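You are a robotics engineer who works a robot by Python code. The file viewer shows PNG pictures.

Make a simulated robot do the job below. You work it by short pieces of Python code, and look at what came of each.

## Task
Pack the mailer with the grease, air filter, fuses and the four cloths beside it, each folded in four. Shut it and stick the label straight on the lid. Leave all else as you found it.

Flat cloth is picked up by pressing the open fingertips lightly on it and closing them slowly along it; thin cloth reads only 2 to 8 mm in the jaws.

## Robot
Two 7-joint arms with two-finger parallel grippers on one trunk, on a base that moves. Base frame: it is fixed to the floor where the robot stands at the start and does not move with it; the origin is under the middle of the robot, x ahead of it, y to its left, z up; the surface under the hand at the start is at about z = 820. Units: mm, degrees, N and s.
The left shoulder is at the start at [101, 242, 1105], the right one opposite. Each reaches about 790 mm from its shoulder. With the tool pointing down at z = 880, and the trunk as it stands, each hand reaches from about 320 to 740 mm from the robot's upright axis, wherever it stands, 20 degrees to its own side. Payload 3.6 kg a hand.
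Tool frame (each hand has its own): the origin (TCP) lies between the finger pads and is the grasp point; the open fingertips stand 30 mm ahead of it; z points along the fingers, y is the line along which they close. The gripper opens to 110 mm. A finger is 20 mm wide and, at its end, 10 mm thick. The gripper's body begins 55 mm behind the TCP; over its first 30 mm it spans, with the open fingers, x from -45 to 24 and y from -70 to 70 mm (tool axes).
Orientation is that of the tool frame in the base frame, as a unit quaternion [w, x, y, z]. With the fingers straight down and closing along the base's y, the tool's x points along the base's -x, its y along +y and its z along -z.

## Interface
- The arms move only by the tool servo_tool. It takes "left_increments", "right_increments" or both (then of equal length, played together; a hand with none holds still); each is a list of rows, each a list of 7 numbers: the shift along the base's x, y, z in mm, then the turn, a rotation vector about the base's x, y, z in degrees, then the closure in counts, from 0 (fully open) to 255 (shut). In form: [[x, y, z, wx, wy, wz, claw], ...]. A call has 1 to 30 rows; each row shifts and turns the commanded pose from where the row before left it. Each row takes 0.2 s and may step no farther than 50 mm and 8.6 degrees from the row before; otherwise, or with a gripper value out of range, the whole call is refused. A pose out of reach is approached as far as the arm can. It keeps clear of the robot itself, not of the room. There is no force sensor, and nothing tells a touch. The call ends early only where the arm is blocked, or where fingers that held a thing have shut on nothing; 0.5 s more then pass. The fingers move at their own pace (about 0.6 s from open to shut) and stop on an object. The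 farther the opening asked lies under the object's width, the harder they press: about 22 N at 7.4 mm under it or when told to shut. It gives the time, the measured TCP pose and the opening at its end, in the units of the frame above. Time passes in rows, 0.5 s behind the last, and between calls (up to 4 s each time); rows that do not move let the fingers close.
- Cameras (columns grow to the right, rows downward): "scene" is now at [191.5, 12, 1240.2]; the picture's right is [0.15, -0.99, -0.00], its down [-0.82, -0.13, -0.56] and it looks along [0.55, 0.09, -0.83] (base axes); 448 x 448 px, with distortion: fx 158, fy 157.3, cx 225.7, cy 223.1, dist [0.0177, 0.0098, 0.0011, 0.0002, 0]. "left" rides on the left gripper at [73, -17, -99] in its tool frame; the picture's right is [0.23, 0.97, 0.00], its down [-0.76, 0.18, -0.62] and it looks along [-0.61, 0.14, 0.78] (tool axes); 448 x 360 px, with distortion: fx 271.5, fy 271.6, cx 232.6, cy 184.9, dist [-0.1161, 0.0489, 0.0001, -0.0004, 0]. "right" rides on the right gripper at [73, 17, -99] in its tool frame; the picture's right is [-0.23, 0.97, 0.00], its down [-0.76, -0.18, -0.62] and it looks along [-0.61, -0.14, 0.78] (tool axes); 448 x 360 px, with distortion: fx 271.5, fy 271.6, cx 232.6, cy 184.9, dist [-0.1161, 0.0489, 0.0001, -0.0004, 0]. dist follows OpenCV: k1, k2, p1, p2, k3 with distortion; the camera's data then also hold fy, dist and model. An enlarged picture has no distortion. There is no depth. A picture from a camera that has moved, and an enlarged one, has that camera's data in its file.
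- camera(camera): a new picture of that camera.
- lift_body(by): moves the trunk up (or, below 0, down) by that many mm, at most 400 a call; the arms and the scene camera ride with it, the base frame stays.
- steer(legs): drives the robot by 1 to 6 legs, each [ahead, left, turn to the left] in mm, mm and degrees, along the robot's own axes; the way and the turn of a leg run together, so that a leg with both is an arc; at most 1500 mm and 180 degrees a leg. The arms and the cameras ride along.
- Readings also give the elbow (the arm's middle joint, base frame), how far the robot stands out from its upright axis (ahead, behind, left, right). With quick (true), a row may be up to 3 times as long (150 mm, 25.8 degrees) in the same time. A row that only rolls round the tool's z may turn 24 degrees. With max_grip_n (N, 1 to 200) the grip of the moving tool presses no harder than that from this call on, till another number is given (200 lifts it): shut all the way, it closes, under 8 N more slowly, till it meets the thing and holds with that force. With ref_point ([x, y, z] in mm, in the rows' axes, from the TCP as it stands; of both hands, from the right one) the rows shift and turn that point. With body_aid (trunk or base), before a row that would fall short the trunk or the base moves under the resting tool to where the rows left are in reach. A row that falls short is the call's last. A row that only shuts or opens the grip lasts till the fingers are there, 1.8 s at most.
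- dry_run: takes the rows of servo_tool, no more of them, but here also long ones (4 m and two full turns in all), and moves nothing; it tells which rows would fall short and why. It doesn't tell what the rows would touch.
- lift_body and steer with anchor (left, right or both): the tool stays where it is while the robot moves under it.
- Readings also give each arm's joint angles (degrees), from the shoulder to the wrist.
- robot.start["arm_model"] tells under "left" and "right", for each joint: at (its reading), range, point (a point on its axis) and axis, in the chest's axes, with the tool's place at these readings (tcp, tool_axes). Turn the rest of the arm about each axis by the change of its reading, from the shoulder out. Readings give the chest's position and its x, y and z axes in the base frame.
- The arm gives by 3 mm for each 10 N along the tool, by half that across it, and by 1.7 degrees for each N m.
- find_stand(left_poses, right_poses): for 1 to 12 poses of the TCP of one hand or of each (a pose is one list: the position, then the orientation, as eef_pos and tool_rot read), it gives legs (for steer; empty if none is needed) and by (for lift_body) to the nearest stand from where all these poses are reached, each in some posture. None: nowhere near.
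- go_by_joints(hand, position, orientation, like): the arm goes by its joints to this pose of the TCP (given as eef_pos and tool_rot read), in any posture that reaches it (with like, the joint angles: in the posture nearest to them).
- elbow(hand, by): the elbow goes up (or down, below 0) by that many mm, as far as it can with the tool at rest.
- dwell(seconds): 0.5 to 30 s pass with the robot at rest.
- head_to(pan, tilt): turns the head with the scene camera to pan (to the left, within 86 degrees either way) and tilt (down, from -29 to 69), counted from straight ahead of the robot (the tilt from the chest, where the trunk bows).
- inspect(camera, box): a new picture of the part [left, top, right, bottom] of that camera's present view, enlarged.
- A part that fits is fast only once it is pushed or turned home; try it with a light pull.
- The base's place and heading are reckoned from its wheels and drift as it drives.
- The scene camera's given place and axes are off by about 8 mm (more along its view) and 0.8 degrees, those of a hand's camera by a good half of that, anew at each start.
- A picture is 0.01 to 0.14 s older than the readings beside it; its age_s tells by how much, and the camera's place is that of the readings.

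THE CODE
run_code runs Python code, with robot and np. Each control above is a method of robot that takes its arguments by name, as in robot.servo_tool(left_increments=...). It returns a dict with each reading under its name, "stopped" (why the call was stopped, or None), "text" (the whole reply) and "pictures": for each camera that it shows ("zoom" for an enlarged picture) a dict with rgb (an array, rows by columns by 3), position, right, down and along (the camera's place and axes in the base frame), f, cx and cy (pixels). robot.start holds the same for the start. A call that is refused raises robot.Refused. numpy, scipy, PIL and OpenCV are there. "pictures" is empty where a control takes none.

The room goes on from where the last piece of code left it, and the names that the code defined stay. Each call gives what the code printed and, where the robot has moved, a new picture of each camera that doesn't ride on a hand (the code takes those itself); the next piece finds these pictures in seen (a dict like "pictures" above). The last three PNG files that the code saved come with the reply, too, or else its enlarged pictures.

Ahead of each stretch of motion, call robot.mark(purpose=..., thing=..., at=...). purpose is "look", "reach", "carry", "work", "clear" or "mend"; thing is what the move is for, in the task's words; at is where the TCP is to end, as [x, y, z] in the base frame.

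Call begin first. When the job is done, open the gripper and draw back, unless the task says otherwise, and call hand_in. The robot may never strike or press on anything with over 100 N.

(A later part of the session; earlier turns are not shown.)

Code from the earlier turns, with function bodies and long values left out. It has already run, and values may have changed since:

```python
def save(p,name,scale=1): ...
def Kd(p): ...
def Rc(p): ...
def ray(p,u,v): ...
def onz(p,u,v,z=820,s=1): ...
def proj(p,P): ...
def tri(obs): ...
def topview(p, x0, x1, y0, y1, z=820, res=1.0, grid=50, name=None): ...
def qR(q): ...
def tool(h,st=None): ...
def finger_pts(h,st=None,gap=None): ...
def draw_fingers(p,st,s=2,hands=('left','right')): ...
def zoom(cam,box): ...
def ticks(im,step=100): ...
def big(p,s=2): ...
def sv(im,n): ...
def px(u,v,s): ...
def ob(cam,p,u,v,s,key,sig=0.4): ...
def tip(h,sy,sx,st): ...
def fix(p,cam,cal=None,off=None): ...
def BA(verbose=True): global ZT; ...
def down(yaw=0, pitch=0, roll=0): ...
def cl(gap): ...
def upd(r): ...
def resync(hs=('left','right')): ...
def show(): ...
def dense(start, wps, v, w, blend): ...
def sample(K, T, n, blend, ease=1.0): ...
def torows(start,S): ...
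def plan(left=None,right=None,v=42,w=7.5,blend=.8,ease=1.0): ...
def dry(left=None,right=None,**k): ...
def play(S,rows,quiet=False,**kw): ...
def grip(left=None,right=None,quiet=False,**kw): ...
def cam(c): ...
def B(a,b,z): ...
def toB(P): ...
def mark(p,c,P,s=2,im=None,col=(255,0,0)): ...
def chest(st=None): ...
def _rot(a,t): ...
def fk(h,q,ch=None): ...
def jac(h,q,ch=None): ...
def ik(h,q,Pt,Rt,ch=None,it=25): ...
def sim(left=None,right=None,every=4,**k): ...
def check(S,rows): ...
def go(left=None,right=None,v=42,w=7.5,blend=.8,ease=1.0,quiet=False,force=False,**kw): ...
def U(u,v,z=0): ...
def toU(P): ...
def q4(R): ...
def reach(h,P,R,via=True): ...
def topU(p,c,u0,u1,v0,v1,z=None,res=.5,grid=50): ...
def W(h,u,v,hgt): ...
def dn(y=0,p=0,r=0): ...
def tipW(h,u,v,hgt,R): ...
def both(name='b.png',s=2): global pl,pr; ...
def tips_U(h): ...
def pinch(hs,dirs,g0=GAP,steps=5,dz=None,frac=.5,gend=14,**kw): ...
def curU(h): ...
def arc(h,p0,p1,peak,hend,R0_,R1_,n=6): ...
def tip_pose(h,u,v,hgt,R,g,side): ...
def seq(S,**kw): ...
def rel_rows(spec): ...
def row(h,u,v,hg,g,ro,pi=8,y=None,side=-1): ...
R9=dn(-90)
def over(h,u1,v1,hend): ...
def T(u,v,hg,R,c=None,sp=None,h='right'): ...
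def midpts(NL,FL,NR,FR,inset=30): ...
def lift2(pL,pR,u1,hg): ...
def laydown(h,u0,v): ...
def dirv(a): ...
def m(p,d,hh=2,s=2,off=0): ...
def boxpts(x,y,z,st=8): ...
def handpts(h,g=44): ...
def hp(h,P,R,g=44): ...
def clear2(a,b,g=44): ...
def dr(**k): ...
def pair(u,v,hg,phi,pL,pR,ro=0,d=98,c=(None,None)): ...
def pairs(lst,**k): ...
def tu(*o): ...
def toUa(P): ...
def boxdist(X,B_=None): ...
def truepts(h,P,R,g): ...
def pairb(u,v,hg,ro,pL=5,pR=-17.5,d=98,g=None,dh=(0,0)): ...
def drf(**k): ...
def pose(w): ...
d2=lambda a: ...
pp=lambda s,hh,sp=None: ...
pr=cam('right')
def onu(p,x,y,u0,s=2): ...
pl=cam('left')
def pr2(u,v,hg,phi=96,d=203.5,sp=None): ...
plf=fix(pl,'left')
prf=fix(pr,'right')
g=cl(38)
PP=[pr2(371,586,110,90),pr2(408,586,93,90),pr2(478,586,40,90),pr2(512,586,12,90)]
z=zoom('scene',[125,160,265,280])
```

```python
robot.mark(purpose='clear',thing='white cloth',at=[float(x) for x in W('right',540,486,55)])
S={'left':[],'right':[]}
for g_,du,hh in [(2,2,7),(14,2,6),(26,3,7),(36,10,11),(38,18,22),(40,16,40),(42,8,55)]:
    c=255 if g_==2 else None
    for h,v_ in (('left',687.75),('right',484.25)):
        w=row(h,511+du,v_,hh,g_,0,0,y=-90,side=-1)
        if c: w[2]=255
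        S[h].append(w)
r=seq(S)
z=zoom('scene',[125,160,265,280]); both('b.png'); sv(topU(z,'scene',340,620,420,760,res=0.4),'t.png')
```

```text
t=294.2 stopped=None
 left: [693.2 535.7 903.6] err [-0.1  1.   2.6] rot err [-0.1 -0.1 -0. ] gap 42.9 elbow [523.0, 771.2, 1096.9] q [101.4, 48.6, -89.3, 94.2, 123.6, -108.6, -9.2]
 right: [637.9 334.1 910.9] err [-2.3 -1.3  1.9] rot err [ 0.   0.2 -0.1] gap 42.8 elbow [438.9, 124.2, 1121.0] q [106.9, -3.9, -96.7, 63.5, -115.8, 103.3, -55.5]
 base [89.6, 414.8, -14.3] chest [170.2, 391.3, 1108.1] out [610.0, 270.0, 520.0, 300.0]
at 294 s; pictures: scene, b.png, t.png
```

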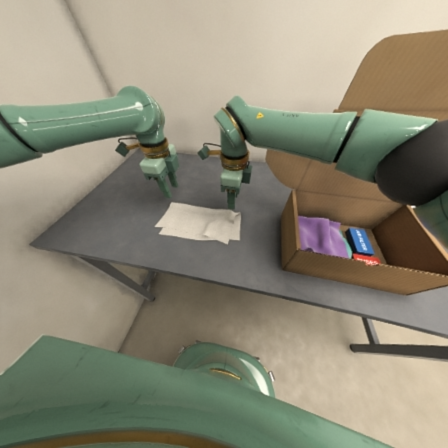

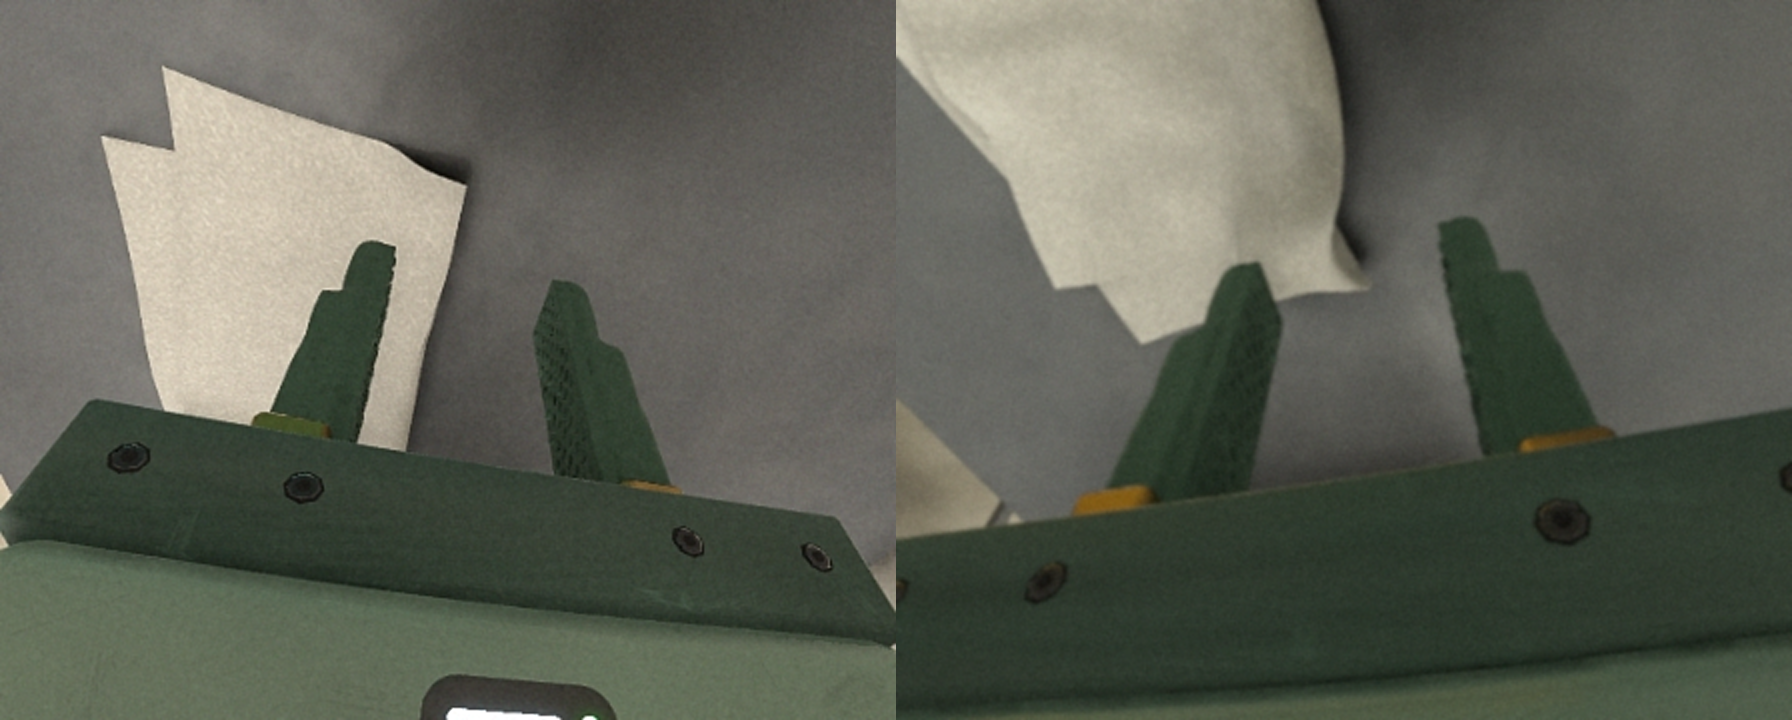

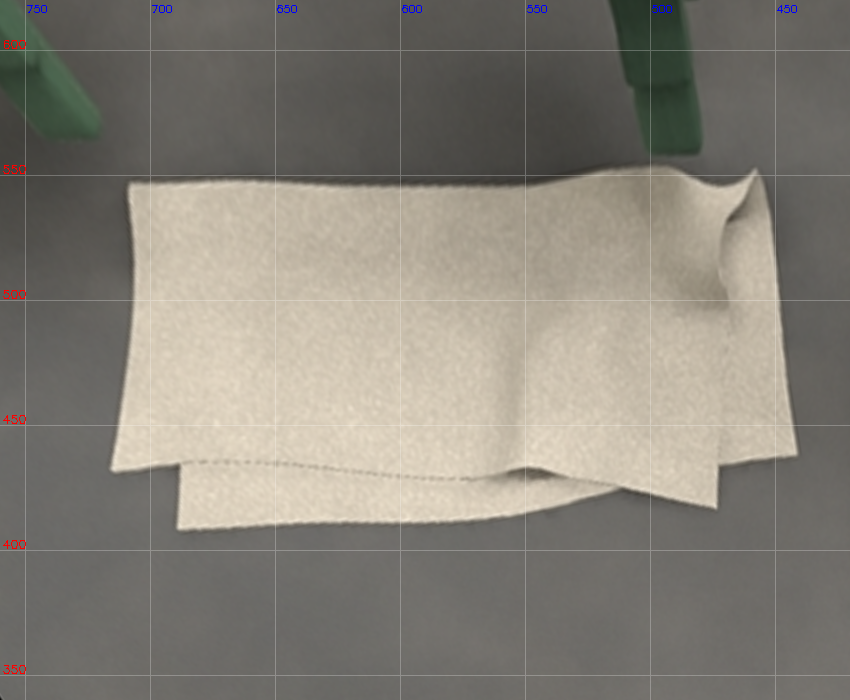

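```python
RLp=dn(-179,18.5); RRp=dn(-179,-6)
Lw=[T(548,655,55,dn(-125,7),cl(44),h='left'),T(540,605,45,dn(-162,16),cl(44),h='left'),T(519,582,24,RLp,cl(44),h='left')]
Rw=[T(460,490,55,dn(-125,-3),cl(44),h='right'),T(418,548,42,dn(-162,-6),cl(44),h='right'),T(427,580.5,20,RRp,cl(44),h='right')]
S_,rows_=plan(Lw,Rw,30,7.5,.8,1.0); mc=min(clear2(a,b) for a,b in zip(S_['left'],S_['right'])); print(mc); assert mc>6
robot.mark(purpose='reach',thing='white cloth',at=[float(x) for x in Lw[-1][0]])
r=go(left=Lw,right=Rw,v=30)
both('b.png')
```

```text
7.388787075955889
t=297.3 stopped=None
 left: [656.4 436.1 870.5] err [0.1 0.9 2.1] rot err [-0.2  0.2 -0.2] gap 42.9 elbow [553.8, 663.0, 1049.1] q [90.8, 27.2, -79.8, 75.7, 140.0, -130.5, -82.3]
 right: [549.2 455.9 875.8] err [-2.  -1.2  2. ] rot err [-0.1  0.2 -0. ] gap 42.8 elbow [435.8, 186.8, 1063.1] q [94.7, -15.4, -88.9, 76.1, -140.9, 111.7, 53.4]
 base [89.6, 414.8, -14.3] chest [169.8, 391.6, 1109.3] out [670.0, 270.0, 430.0, 310.0]
at 297 s; pictures: scene, b.png
```

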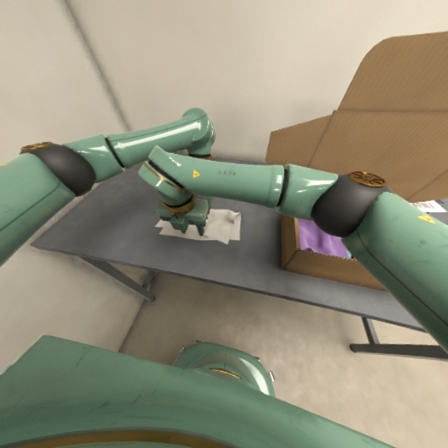

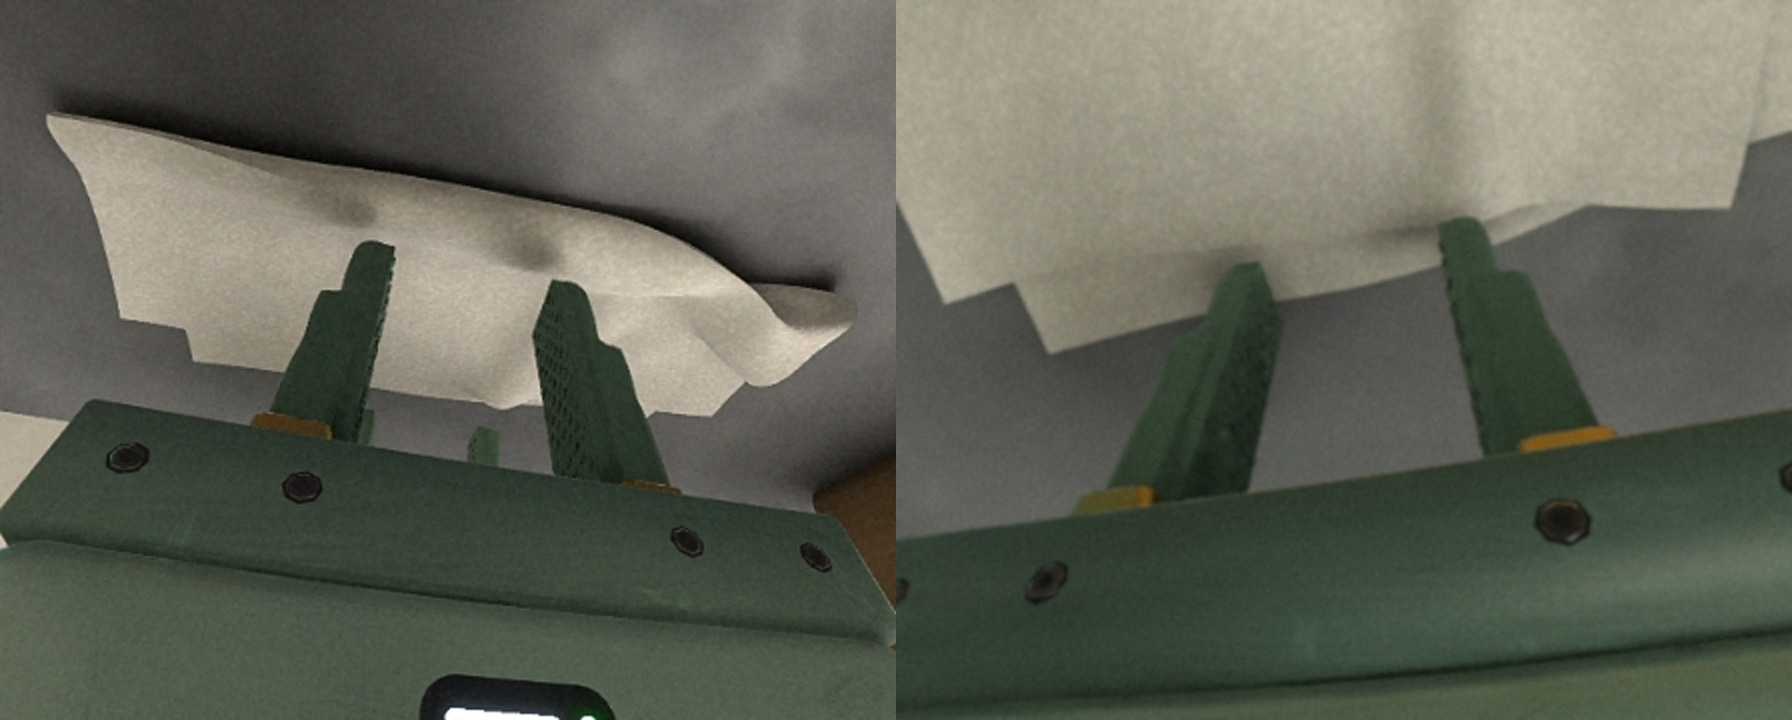

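```python
plf=fix(pl,'left'); prf=fix(pr,'right')
m(plf,dict(cL=(48,118),c1=(380,170),c2=(480,189),c3=(580,208),cR=(857,315)),hh=4)
m(prf,dict(bNL=(1051,353),n1=(1285,300),n2=(1435,265),n3=(1500,238),te=(1330,243)),hh=1,off=896); print(tips_U('right'))
a=T(520,582,-1.2,RLp,cl(44),10,h='left'); b=T(429,580.5,-1.8,RRp,cl(44),10,h='right'); print(clear2(a,b))
robot.mark(purpose='work',thing='white cloth',at=[float(x) for x in a[0]])
r=go(left=[T(520,582,12,RLp,cl(44),h='left'),a],right=[T(429,580.5,10,RRp,cl(44)),b],v=12,blend=.4)
both('b0.png')
r=pinch(['left','right'],{'left':dirv(0),'right':dirv(0)},frac=0)
both('b.png')
```

```text
cL [530. 706.]; c1 [537. 615.]; c2 [538. 587.]; c3 [540. 558.]; cR [527. 447.]; 
bNL [408. 689.]; n1 [412. 606.]; n2 [415. 560.]; n3 [419. 540.]; te [427. 588.]; 
[[424.9 600.2 842.9]
 [425.6 557.4 843. ]]
8.527587415927348
t=298.6 stopped=None
 left: [656.7 435.5 846.9] err [-0.5  0.6  3.7] rot err [-0.   0.2 -0.1] gap 42.9 elbow [551.0, 659.8, 1033.1] q [87.6, 26.5, -78.7, 74.3, 135.8, -128.6, -84.7]
 right: [550.9 456.  855.4] err [-2.2 -0.6  3.4] rot err [-0.1  0.1  0.1] gap 42.8 elbow [433.9, 188.1, 1051.1] q [92.3, -15.5, -90.2, 74.9, -141.8, 109.3, 53.8]
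 base [89.6, 414.8, -14.3] chest [169.2, 391.4, 1109.6] out [680.0, 270.0, 430.0, 310.0]
t=306.2 stopped=None
 left: [657.3 435.8 846.7] err [0.1 0.9 3.5] rot err [-0.2  0.2 -0. ] gap 1.9 elbow [551.0, 659.8, 1033.1] q [87.6, 26.5, -78.7, 74.1, 135.9, -128.7, -84.9]
 right: [550.8 455.8 855.3] err [-2.3 -0.8  3.3] rot err [ 0.3  0.2 -0.1] gap 4.6 elbow [433.9, 187.0, 1049.9] q [92.2, -15.2, -90.0, 75.2, -141.8, 109.2, 54.2]
 base [89.6, 414.8, -14.3] chest [169.3, 391.4, 1109.5] out [680.0, 270.0, 430.0, 310.0]
at 306 s; pictures: scene, b0.png, b.png
```

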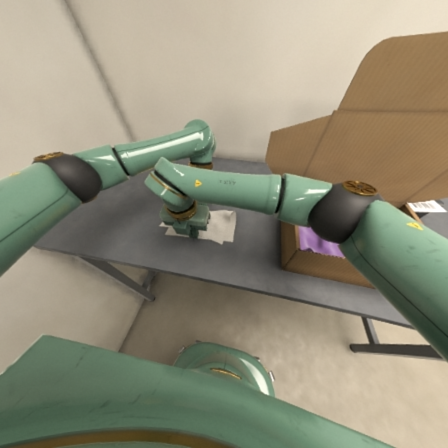

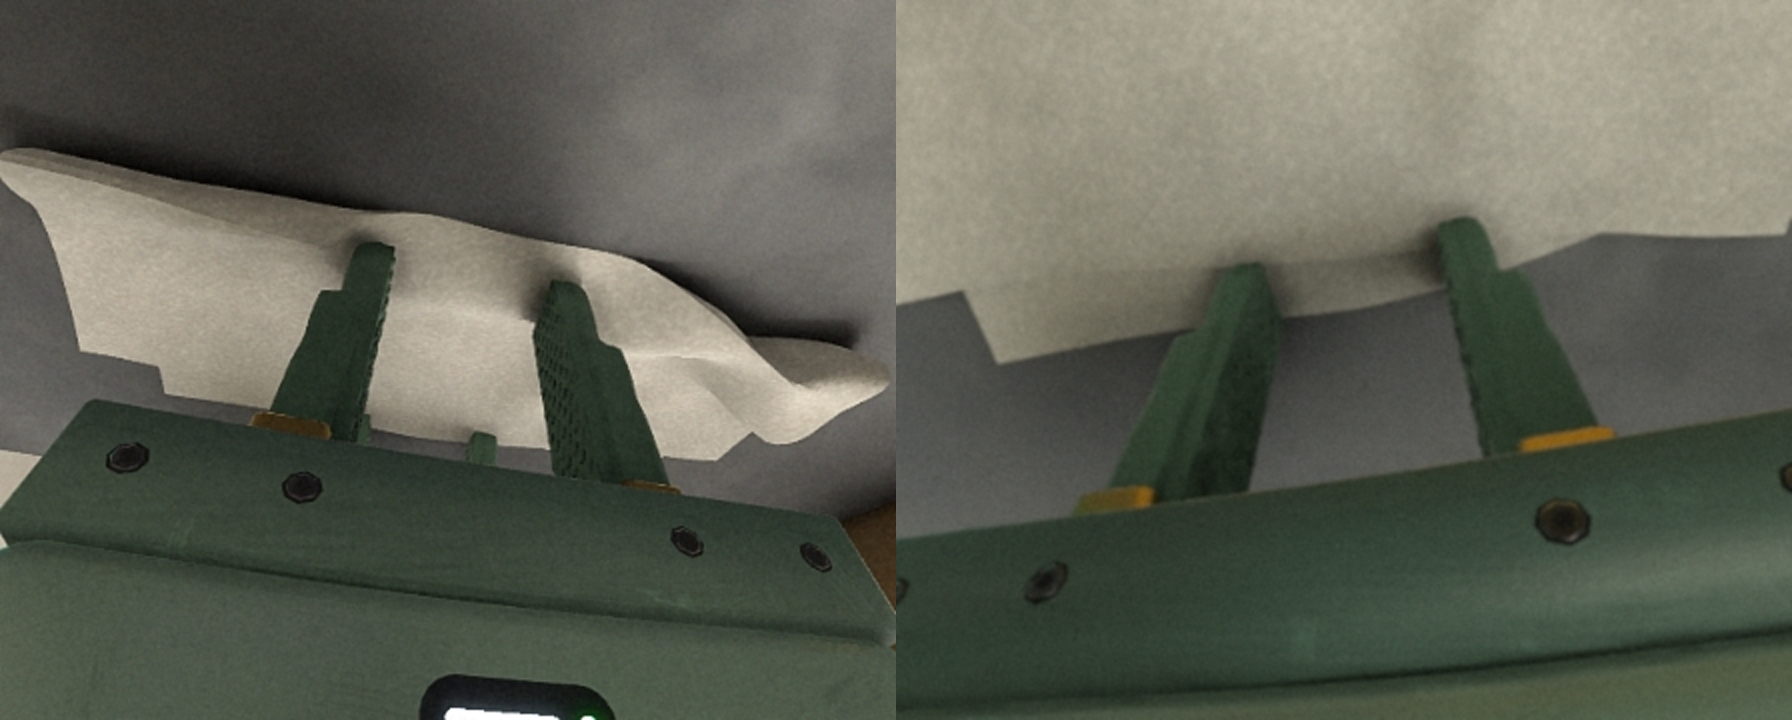

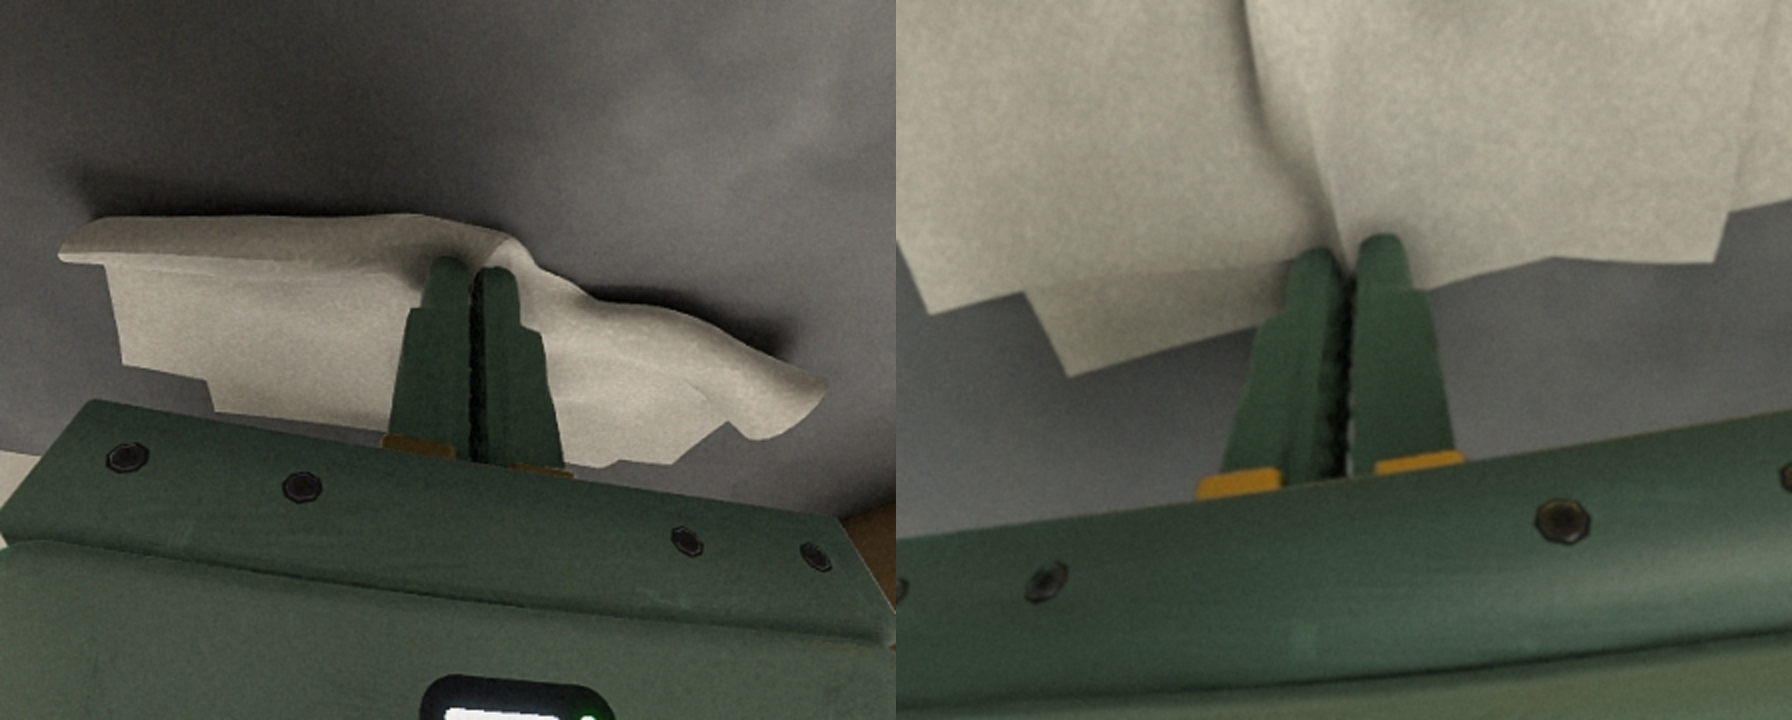

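```python
lst=[(474,580,45,2,18.5,-6.5),(470,566,115,15,16,-9),(464,525,182,48,12,-13),(460,470,230,78,9,-16)]
L,Rr=pairs(lst,d=91)
robot.mark(purpose='carry',thing='white cloth',at=[float(x) for x in pairb(440,217,200,0)[0][0]])
r=go(left=L,right=Rr,v=30)
z=zoom('scene',[165,130,285,250]); sv(big(z,2),'z.png'); both('b.png')
```

```text
t=309.4 stopped=None
 left: [ 584.4  388.7 1077.8] err [-0.1  0.4  2.2] rot err [-0.   0.3 -0.1] gap 1.9 elbow [527.9, 693.9, 1226.0] q [129.7, 32.0, -94.9, 98.5, 153.2, -107.2, -0.7]
 right: [ 533.6  292.1 1084.6] err [-1.8 -0.8  1.8] rot err [0.2 0.1 0.1] gap 4.3 elbow [390.1, -3.1, 1177.2] q [116.0, 20.9, -74.7, 101.2, -110.9, 110.4, -30.0]
 base [89.7, 414.9, -14.3] chest [170.5, 391.4, 1107.2] out [540.0, 270.0, 450.0, 390.0]
at 310 s; pictures: scene, z.png, b.png
```

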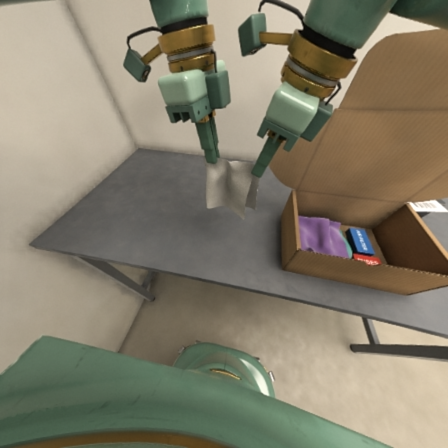

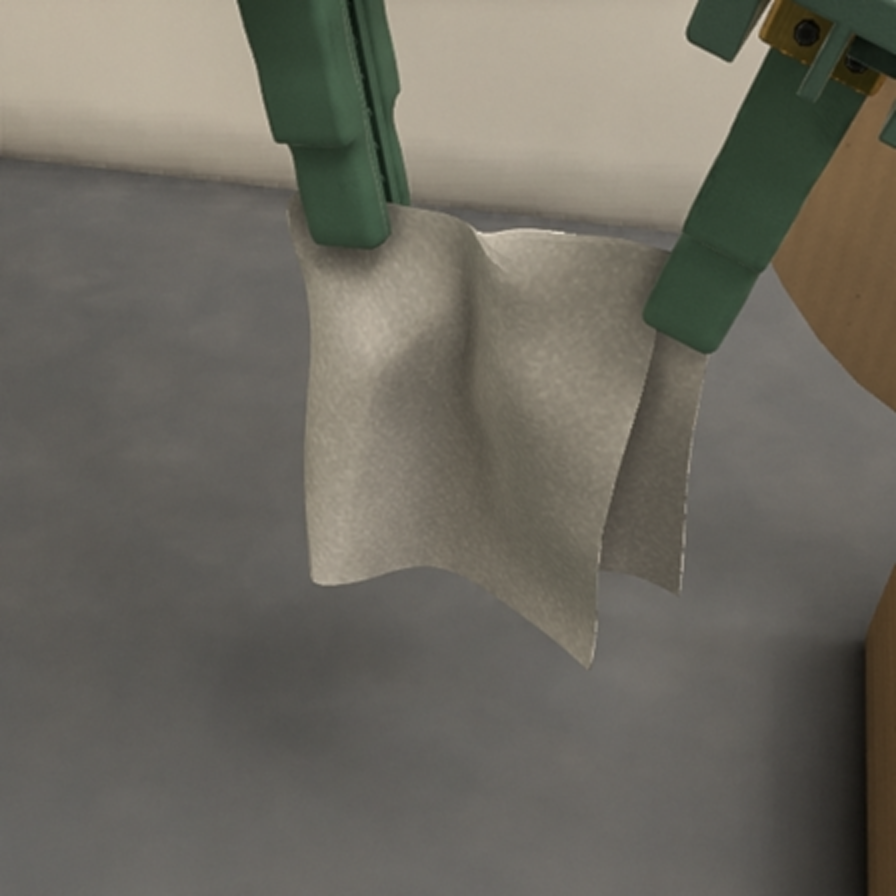

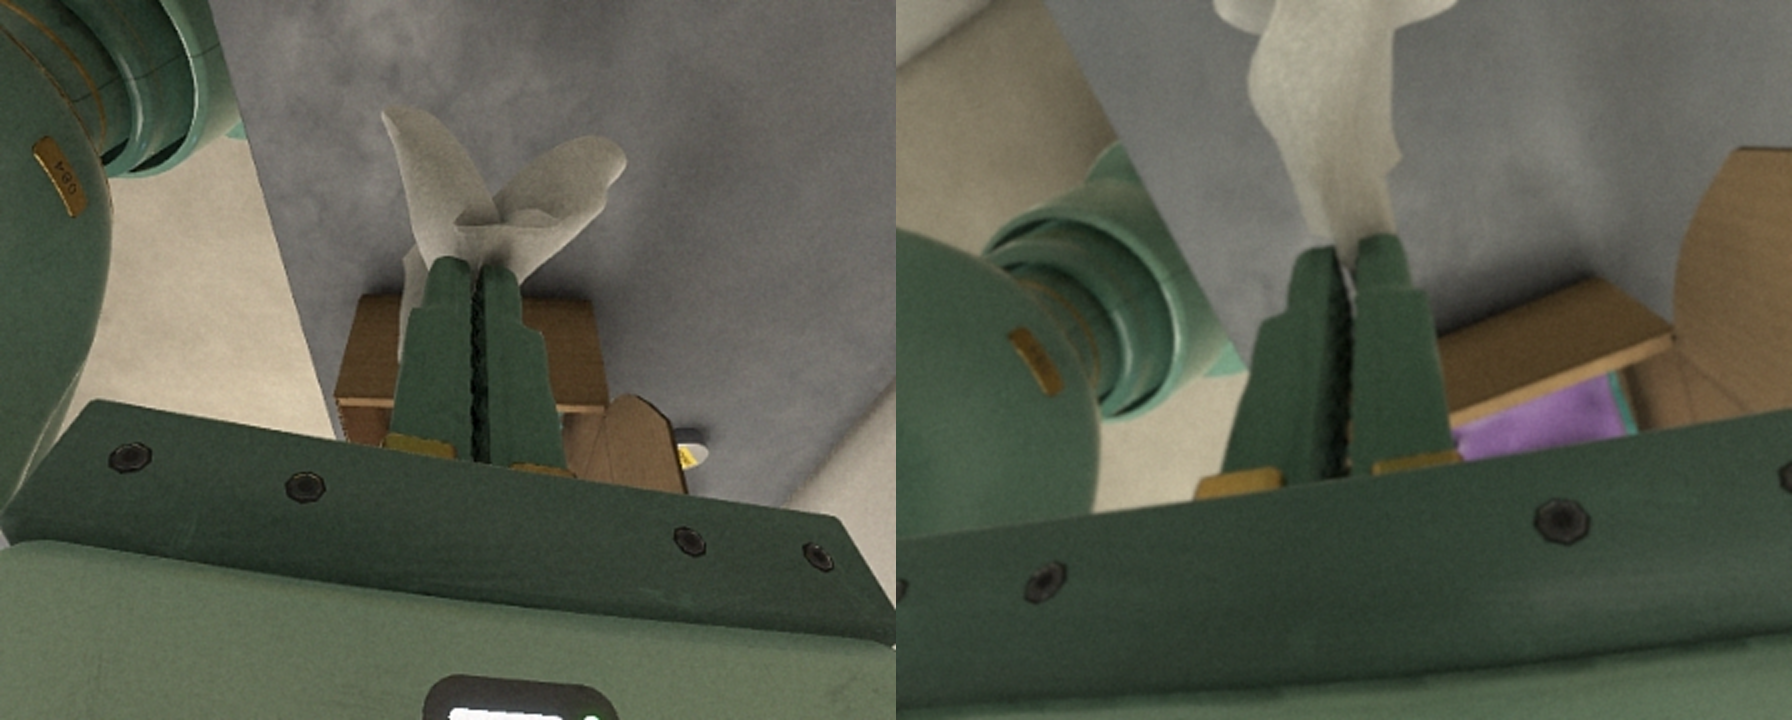

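```python
lst=[(464,400,255,90,7,-17),(466,300,258,90,6,-18),(468,228,252,90,6,-18),(468,214,205,90,6,-18)]
L,Rr=pairs(lst,d=95)
r=go(left=L,right=Rr,v=32)
z=zoom('scene',[270,140,410,260]); sv(big(z,2),'z.png'); both('b.png')
```

```text
t=313.1 stopped=None
 left: [ 518.7  142.2 1052.6] err [-1.   0.   1.8] rot err [-0.1 -0.2 -0. ] gap 1.9 elbow [490.0, 448.0, 1204.1] q [122.3, -14.7, -89.4, 58.8, 144.9, -109.3, 20.1]
 right: [ 487.3   34.8 1059.2] err [-2.8 -1.2  1.7] rot err [-0.2 -0.2  0.1] gap 4.3 elbow [225.0, -142.0, 1149.0] q [115.8, 61.5, -81.4, 105.7, -104.3, 115.3, -80.1]
 base [89.6, 414.8, -14.3] chest [169.0, 391.3, 1110.3] out [540.0, 270.0, 310.0, 570.0]
at 314 s; pictures: scene, z.png, b.png
```

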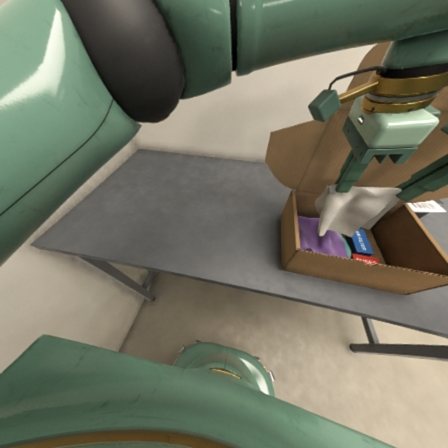

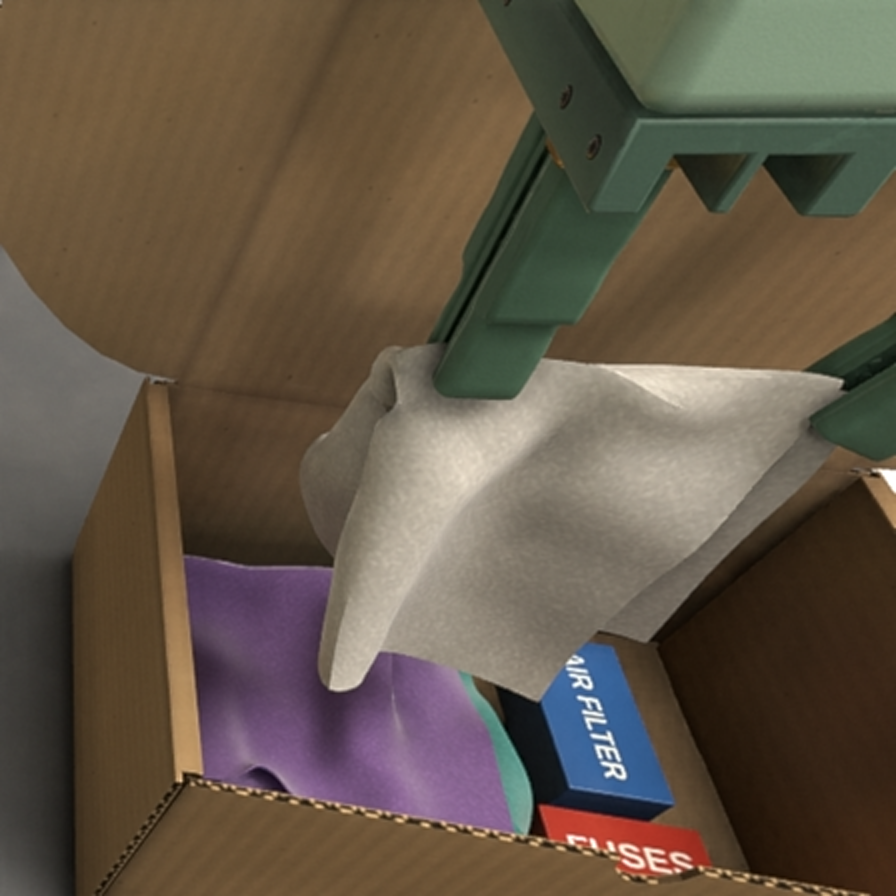

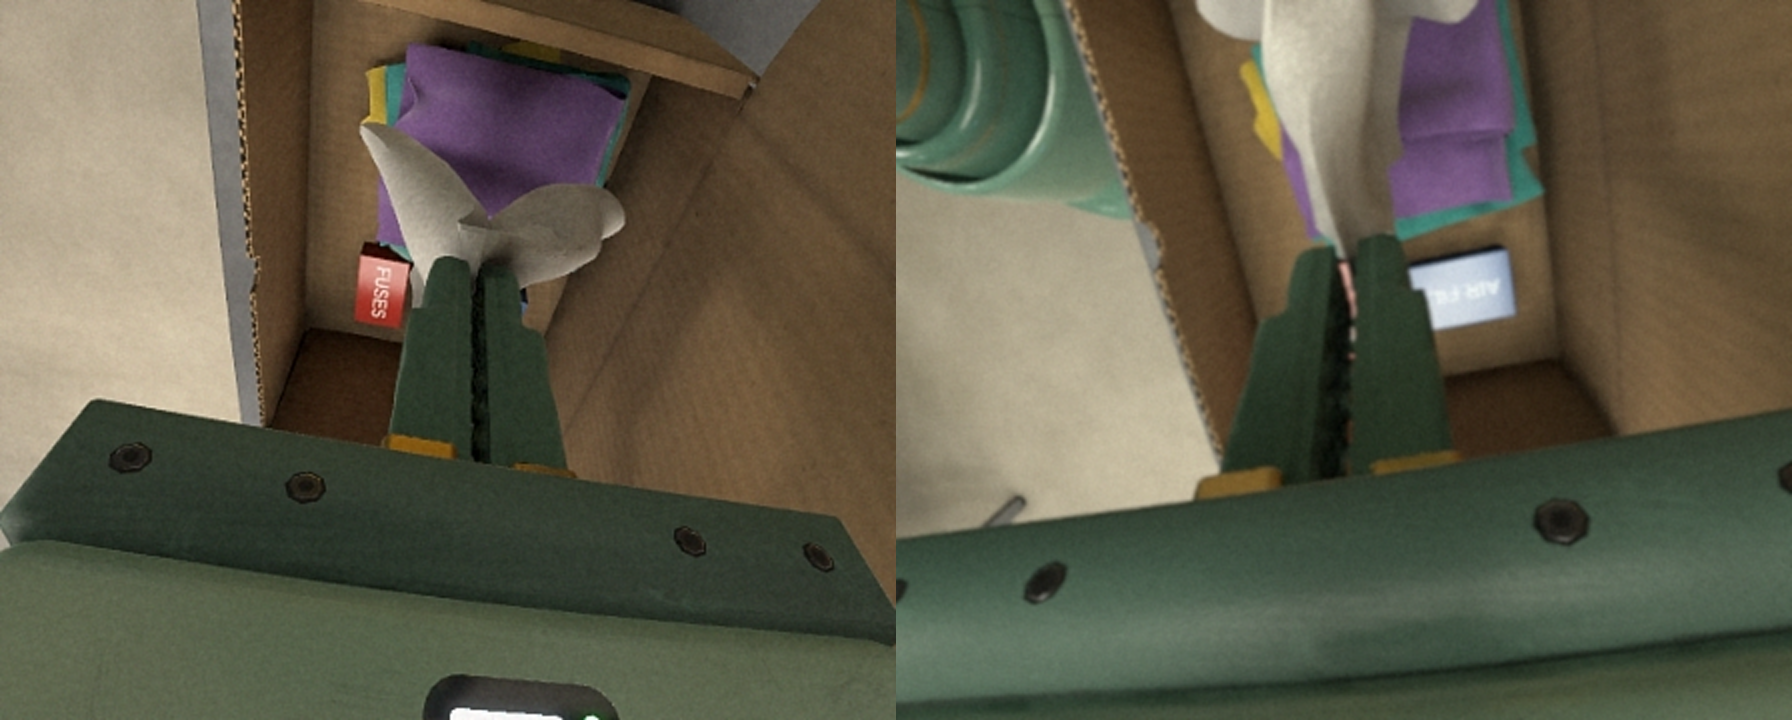

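```python
zf=fix(z,'scene'); prf=fix(pr,'right'); plf=fix(pl,'left')
print('near crease corner',tu((zf,338,688,2),(plf,366,126,2)))
print('far crease corner?',tu((zf,303,475,2),(plf,600,188,2)),tu((zf,322,435,2),(plf,603,238,2)),tu((plf,624,212,2),(prf,1475-896,5,2)))
print('near open corners',onu(zf,540,700,462),onu(zf,650,641,468),onu(zf,385,652,462))
print('purple NL',tu((plf,408,44,2),(zf,205,775,2)),'purple FR',tu((plf,628,97,2),(zf,185,557,2)))
z2=zoom('left',[170,50,330,170]); sv(big(z2,2),'z2.png')
z3=zoom('right',[130,0,310,140]); sv(big(z3,2),'z3.png')
```

```text
near crease corner (array([421., 262., 109.]), [2.0, 2.0])
far crease corner? (array([524., 260., 110.]), [1.0, 1.0]) (array([526., 255., 132.]), [5.3, 5.3]) (array([530., 247., 103.]), [11.6, 11.6])
near open corners [462. 164.  71.] [468. 147. 107.] [462. 226.  84.]
purple NL (array([428., 277.,  31.]), [2.2, 2.2]) purple FR (array([545., 279.,  32.]), [2.7, 2.7])
at 314 s; pictures: z2.png, z3.png
```

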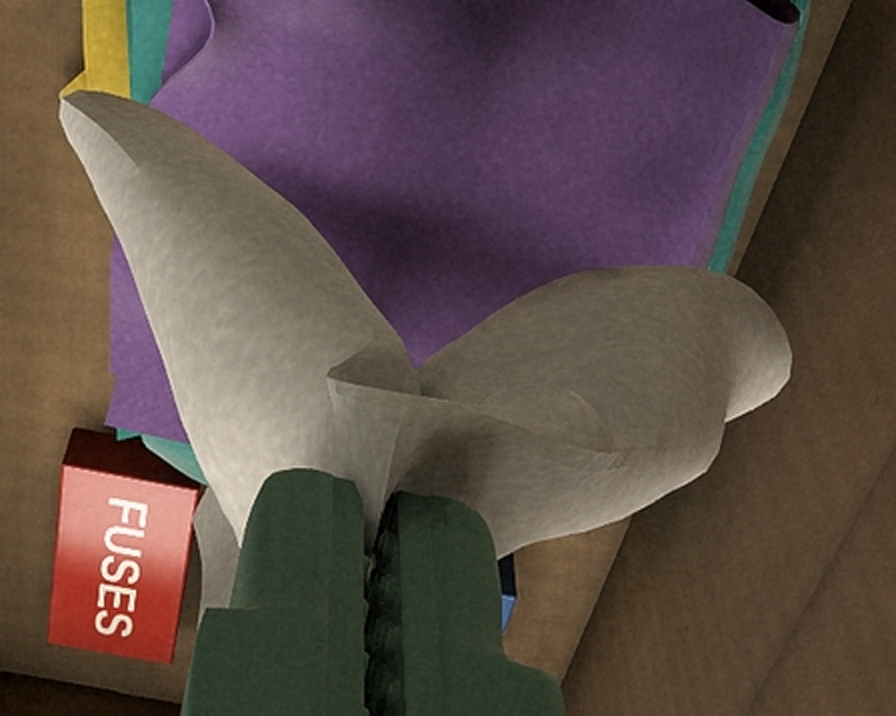

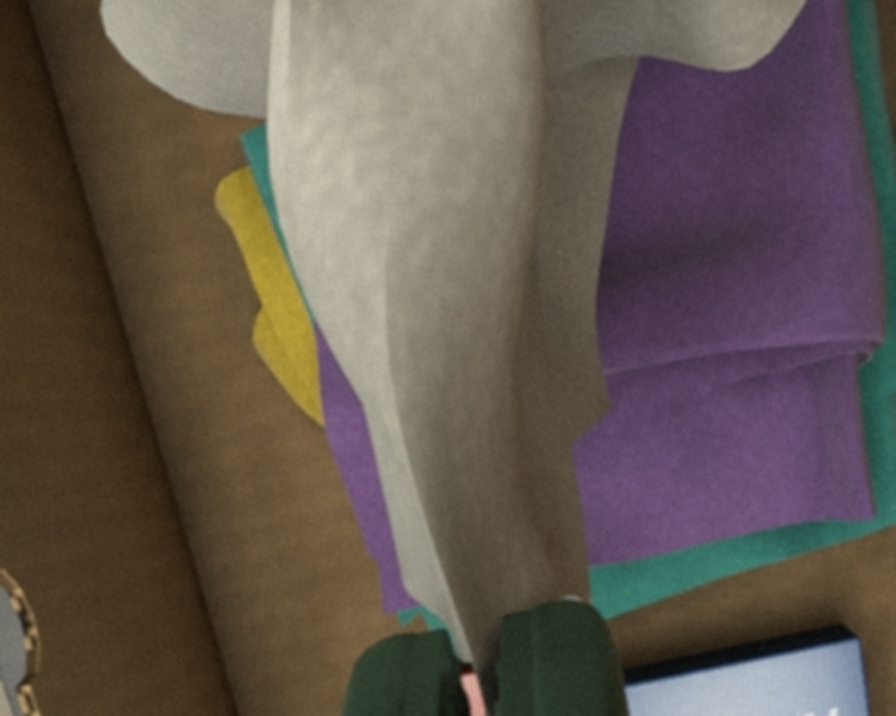

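```python
kw=dict(pL=6,pR=-18.5,d=93)
out=[(420,214,245,-6),(345,214,250,-14),(298,214,225,-18),(296,214,165,-16)]
inn=[(335,214,138,-6),(385,214,130,4),(450,214,102,16),(500,214,66,25),(531,214,41,28)]
PP=[pairb(*a,**kw) for a in out+inn]; L=[p[0] for p in PP]; Rr=[p[1] for p in PP]
print([boxdist(truepts('left',a[0],a[1],2))[0] for a in L],[boxdist(truepts('right',a[0],a[1],4))[0] for a in Rr])
sim(left=L,right=Rr); print(drf(left=L,right=Rr))
```

```text
[66.0, 110.8, 126.0, 81.9, 35.4, 16.2, 36.8, 16.3, 13.1] [63.9, 110.8, 123.8, 80.3, 33.3, 14.0, 44.5, 36.8, 15.9]
l 3 [ 403.  171. 1088.] q [ 127.  -12.  -86.   74.  163. -109.   35.] elb [ 488.  463. 1232.] err 0.0
l 7 [397. 172. 986.] q [120. -11. -92.  88. 139. -94.  36.] elb [ 505.  463. 1191.] err 0.1
l 11 [527. 139. 919.] q [ 114.  -12. -104.   81.  104.  -85.   32.] elb [ 509.  455. 1156.] err 0.0
l 13 [567. 129. 883.] q [ 109.  -14. -107.   75.   94.  -80.   28.] elb [ 509.  448. 1127.] err 0.0
r 3 [ 374.   66. 1095.] q [121.  69. -78. 119. -93. 129. -73.] elb [ 182. -152. 1155.] err 0.1
r 7 [368.  68. 993.] q [109.  79. -82. 133. -98. 105. -66.] elb [ 138. -160. 1120.] err 0.1
r 11 [498.  35. 926.] q [  97.   73.  -86.  125. -118.   72.  -61.] elb [ 169. -158. 1096.] err 0.0
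r 13 [538.  25. 890.] q [  92.   69.  -88.  118. -123.   61.  -59.] elb [ 190. -153. 1080.] err 0.0
every row is in reach
at 314 s; pictures: scene
```

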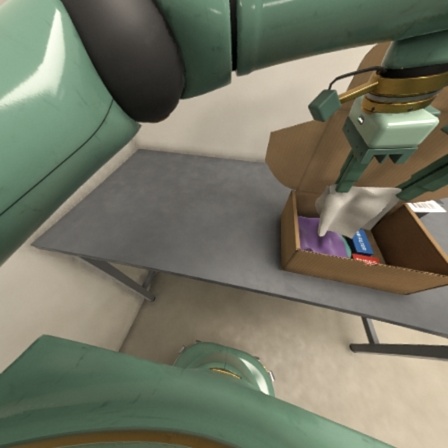

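```python
PP=[pairb(*a,**kw) for a in out+inn[:2]+[(430,214,112,13)]]; L=[p[0] for p in PP]; Rr=[p[1] for p in PP]
robot.mark(purpose='carry',thing='white cloth',at=[float(x) for x in pairb(531,214,41,28,**kw)[0][0]])
r=go(left=L,right=Rr,v=26,blend=.7)
z=zoom('scene',[270,190,410,310]); sv(big(z,2),'z.png'); both('b.png')
```

```text
t=318.0 stopped=None
 left: [475.8 152.  959.1] err [-0.3 -0.2  2. ] rot err [ 0.2  0.3 -0.2] gap 1.9 elbow [510.0, 461.1, 1169.0] q [115.9, -11.2, -94.9, 85.4, 118.5, -94.9, 35.3]
 right: [444.8  46.9 965.7] err [-2.5 -0.7  2. ] rot err [0.1 0.  0.2] gap 4.2 elbow [150.9, -160.1, 1105.8] q [100.9, 76.5, -79.6, 129.9, -109.7, 88.4, -65.0]
 base [89.6, 414.8, -14.3] chest [169.8, 391.0, 1108.6] out [480.0, 270.0, 300.0, 600.0]
at 319 s; pictures: scene, z.png, b.png
```

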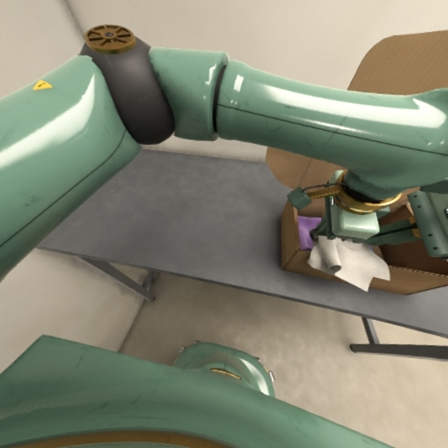

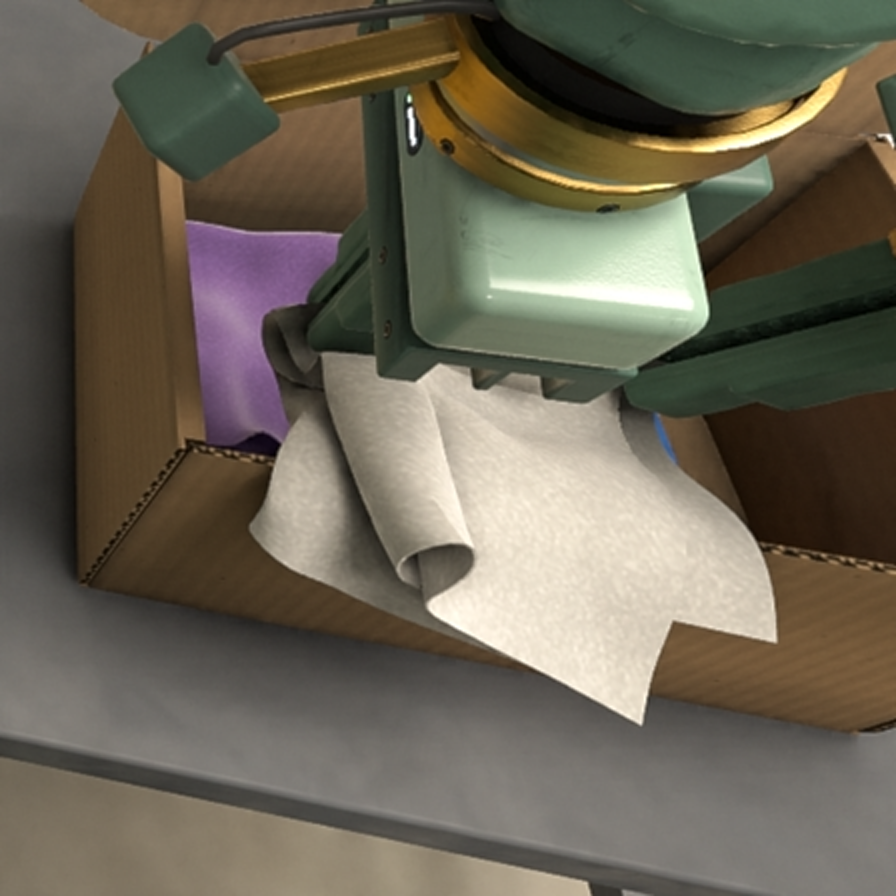

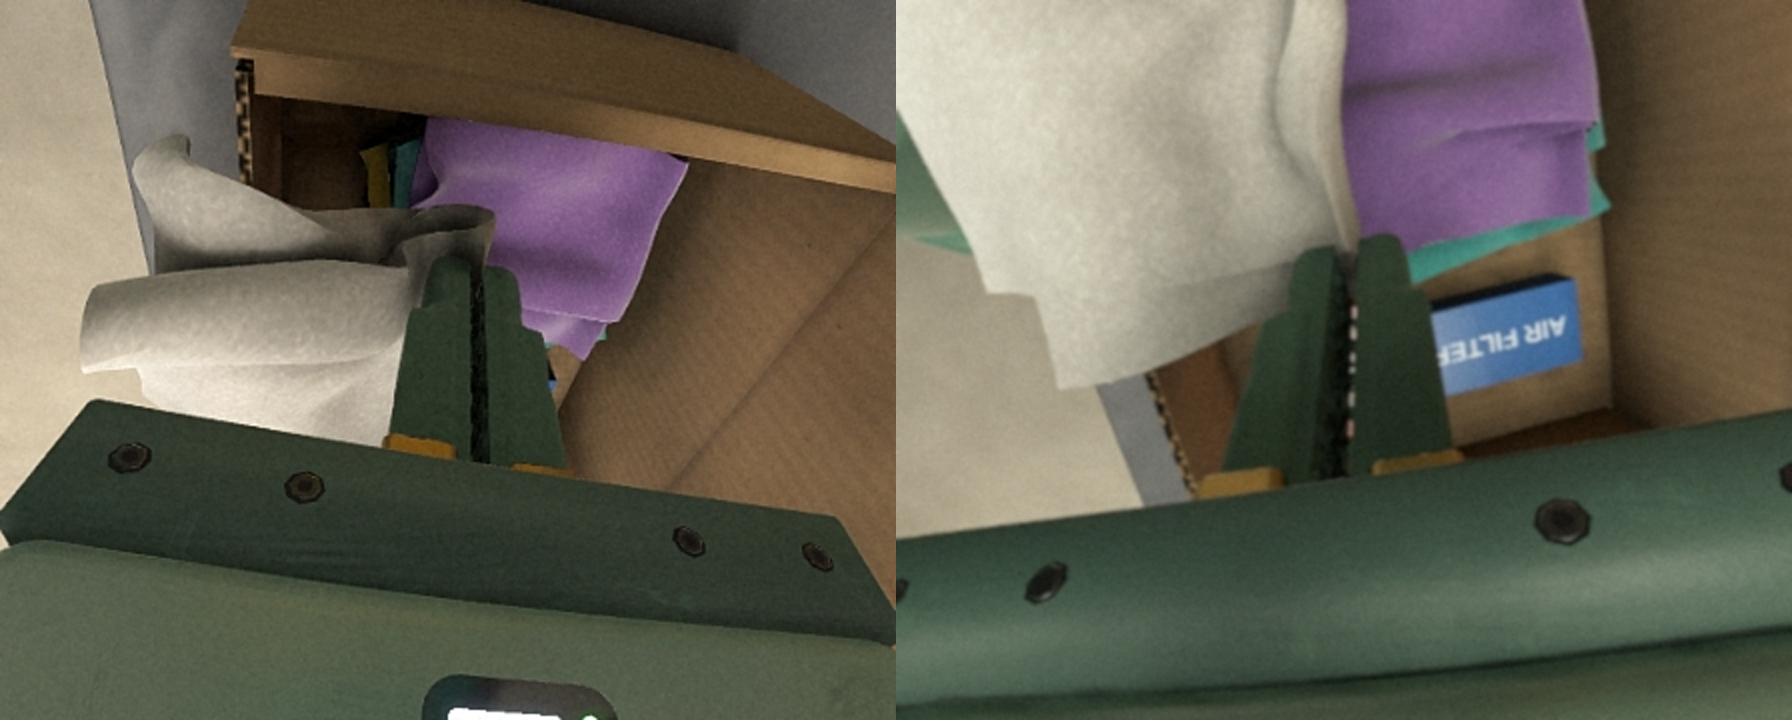

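```python
PP=[pairb(*a,**kw) for a in [(470,214,88,20),(505,213,60,26),(532,212,40,28)]]; L=[p[0] for p in PP]; Rr=[p[1] for p in PP]
r=go(left=L,right=Rr,v=16,blend=.7)
z=zoom('scene',[270,180,410,300]); sv(big(z,2),'z.png'); both('b.png')
```

```text
t=321.6 stopped=None
 left: [566.5 127.1 884.5] err [-0.9  0.1  2.2] rot err [0.1 0.1 0. ] gap 1.9 elbow [511.1, 450.0, 1111.9] q [105.8, -13.3, -103.3, 74.4, 92.0, -84.9, 28.0]
 right: [536.2  22.1 891.1] err [-2.7 -0.2  2. ] rot err [0.1 0.1 0.4] gap 4.2 elbow [185.9, -153.9, 1077.7] q [91.5, 69.6, -86.7, 118.3, -122.6, 62.2, -59.9]
 base [89.7, 414.8, -14.3] chest [169.9, 391.0, 1108.4] out [560.0, 270.0, 310.0, 590.0]
at 322 s; pictures: scene, z.png, b.png
```

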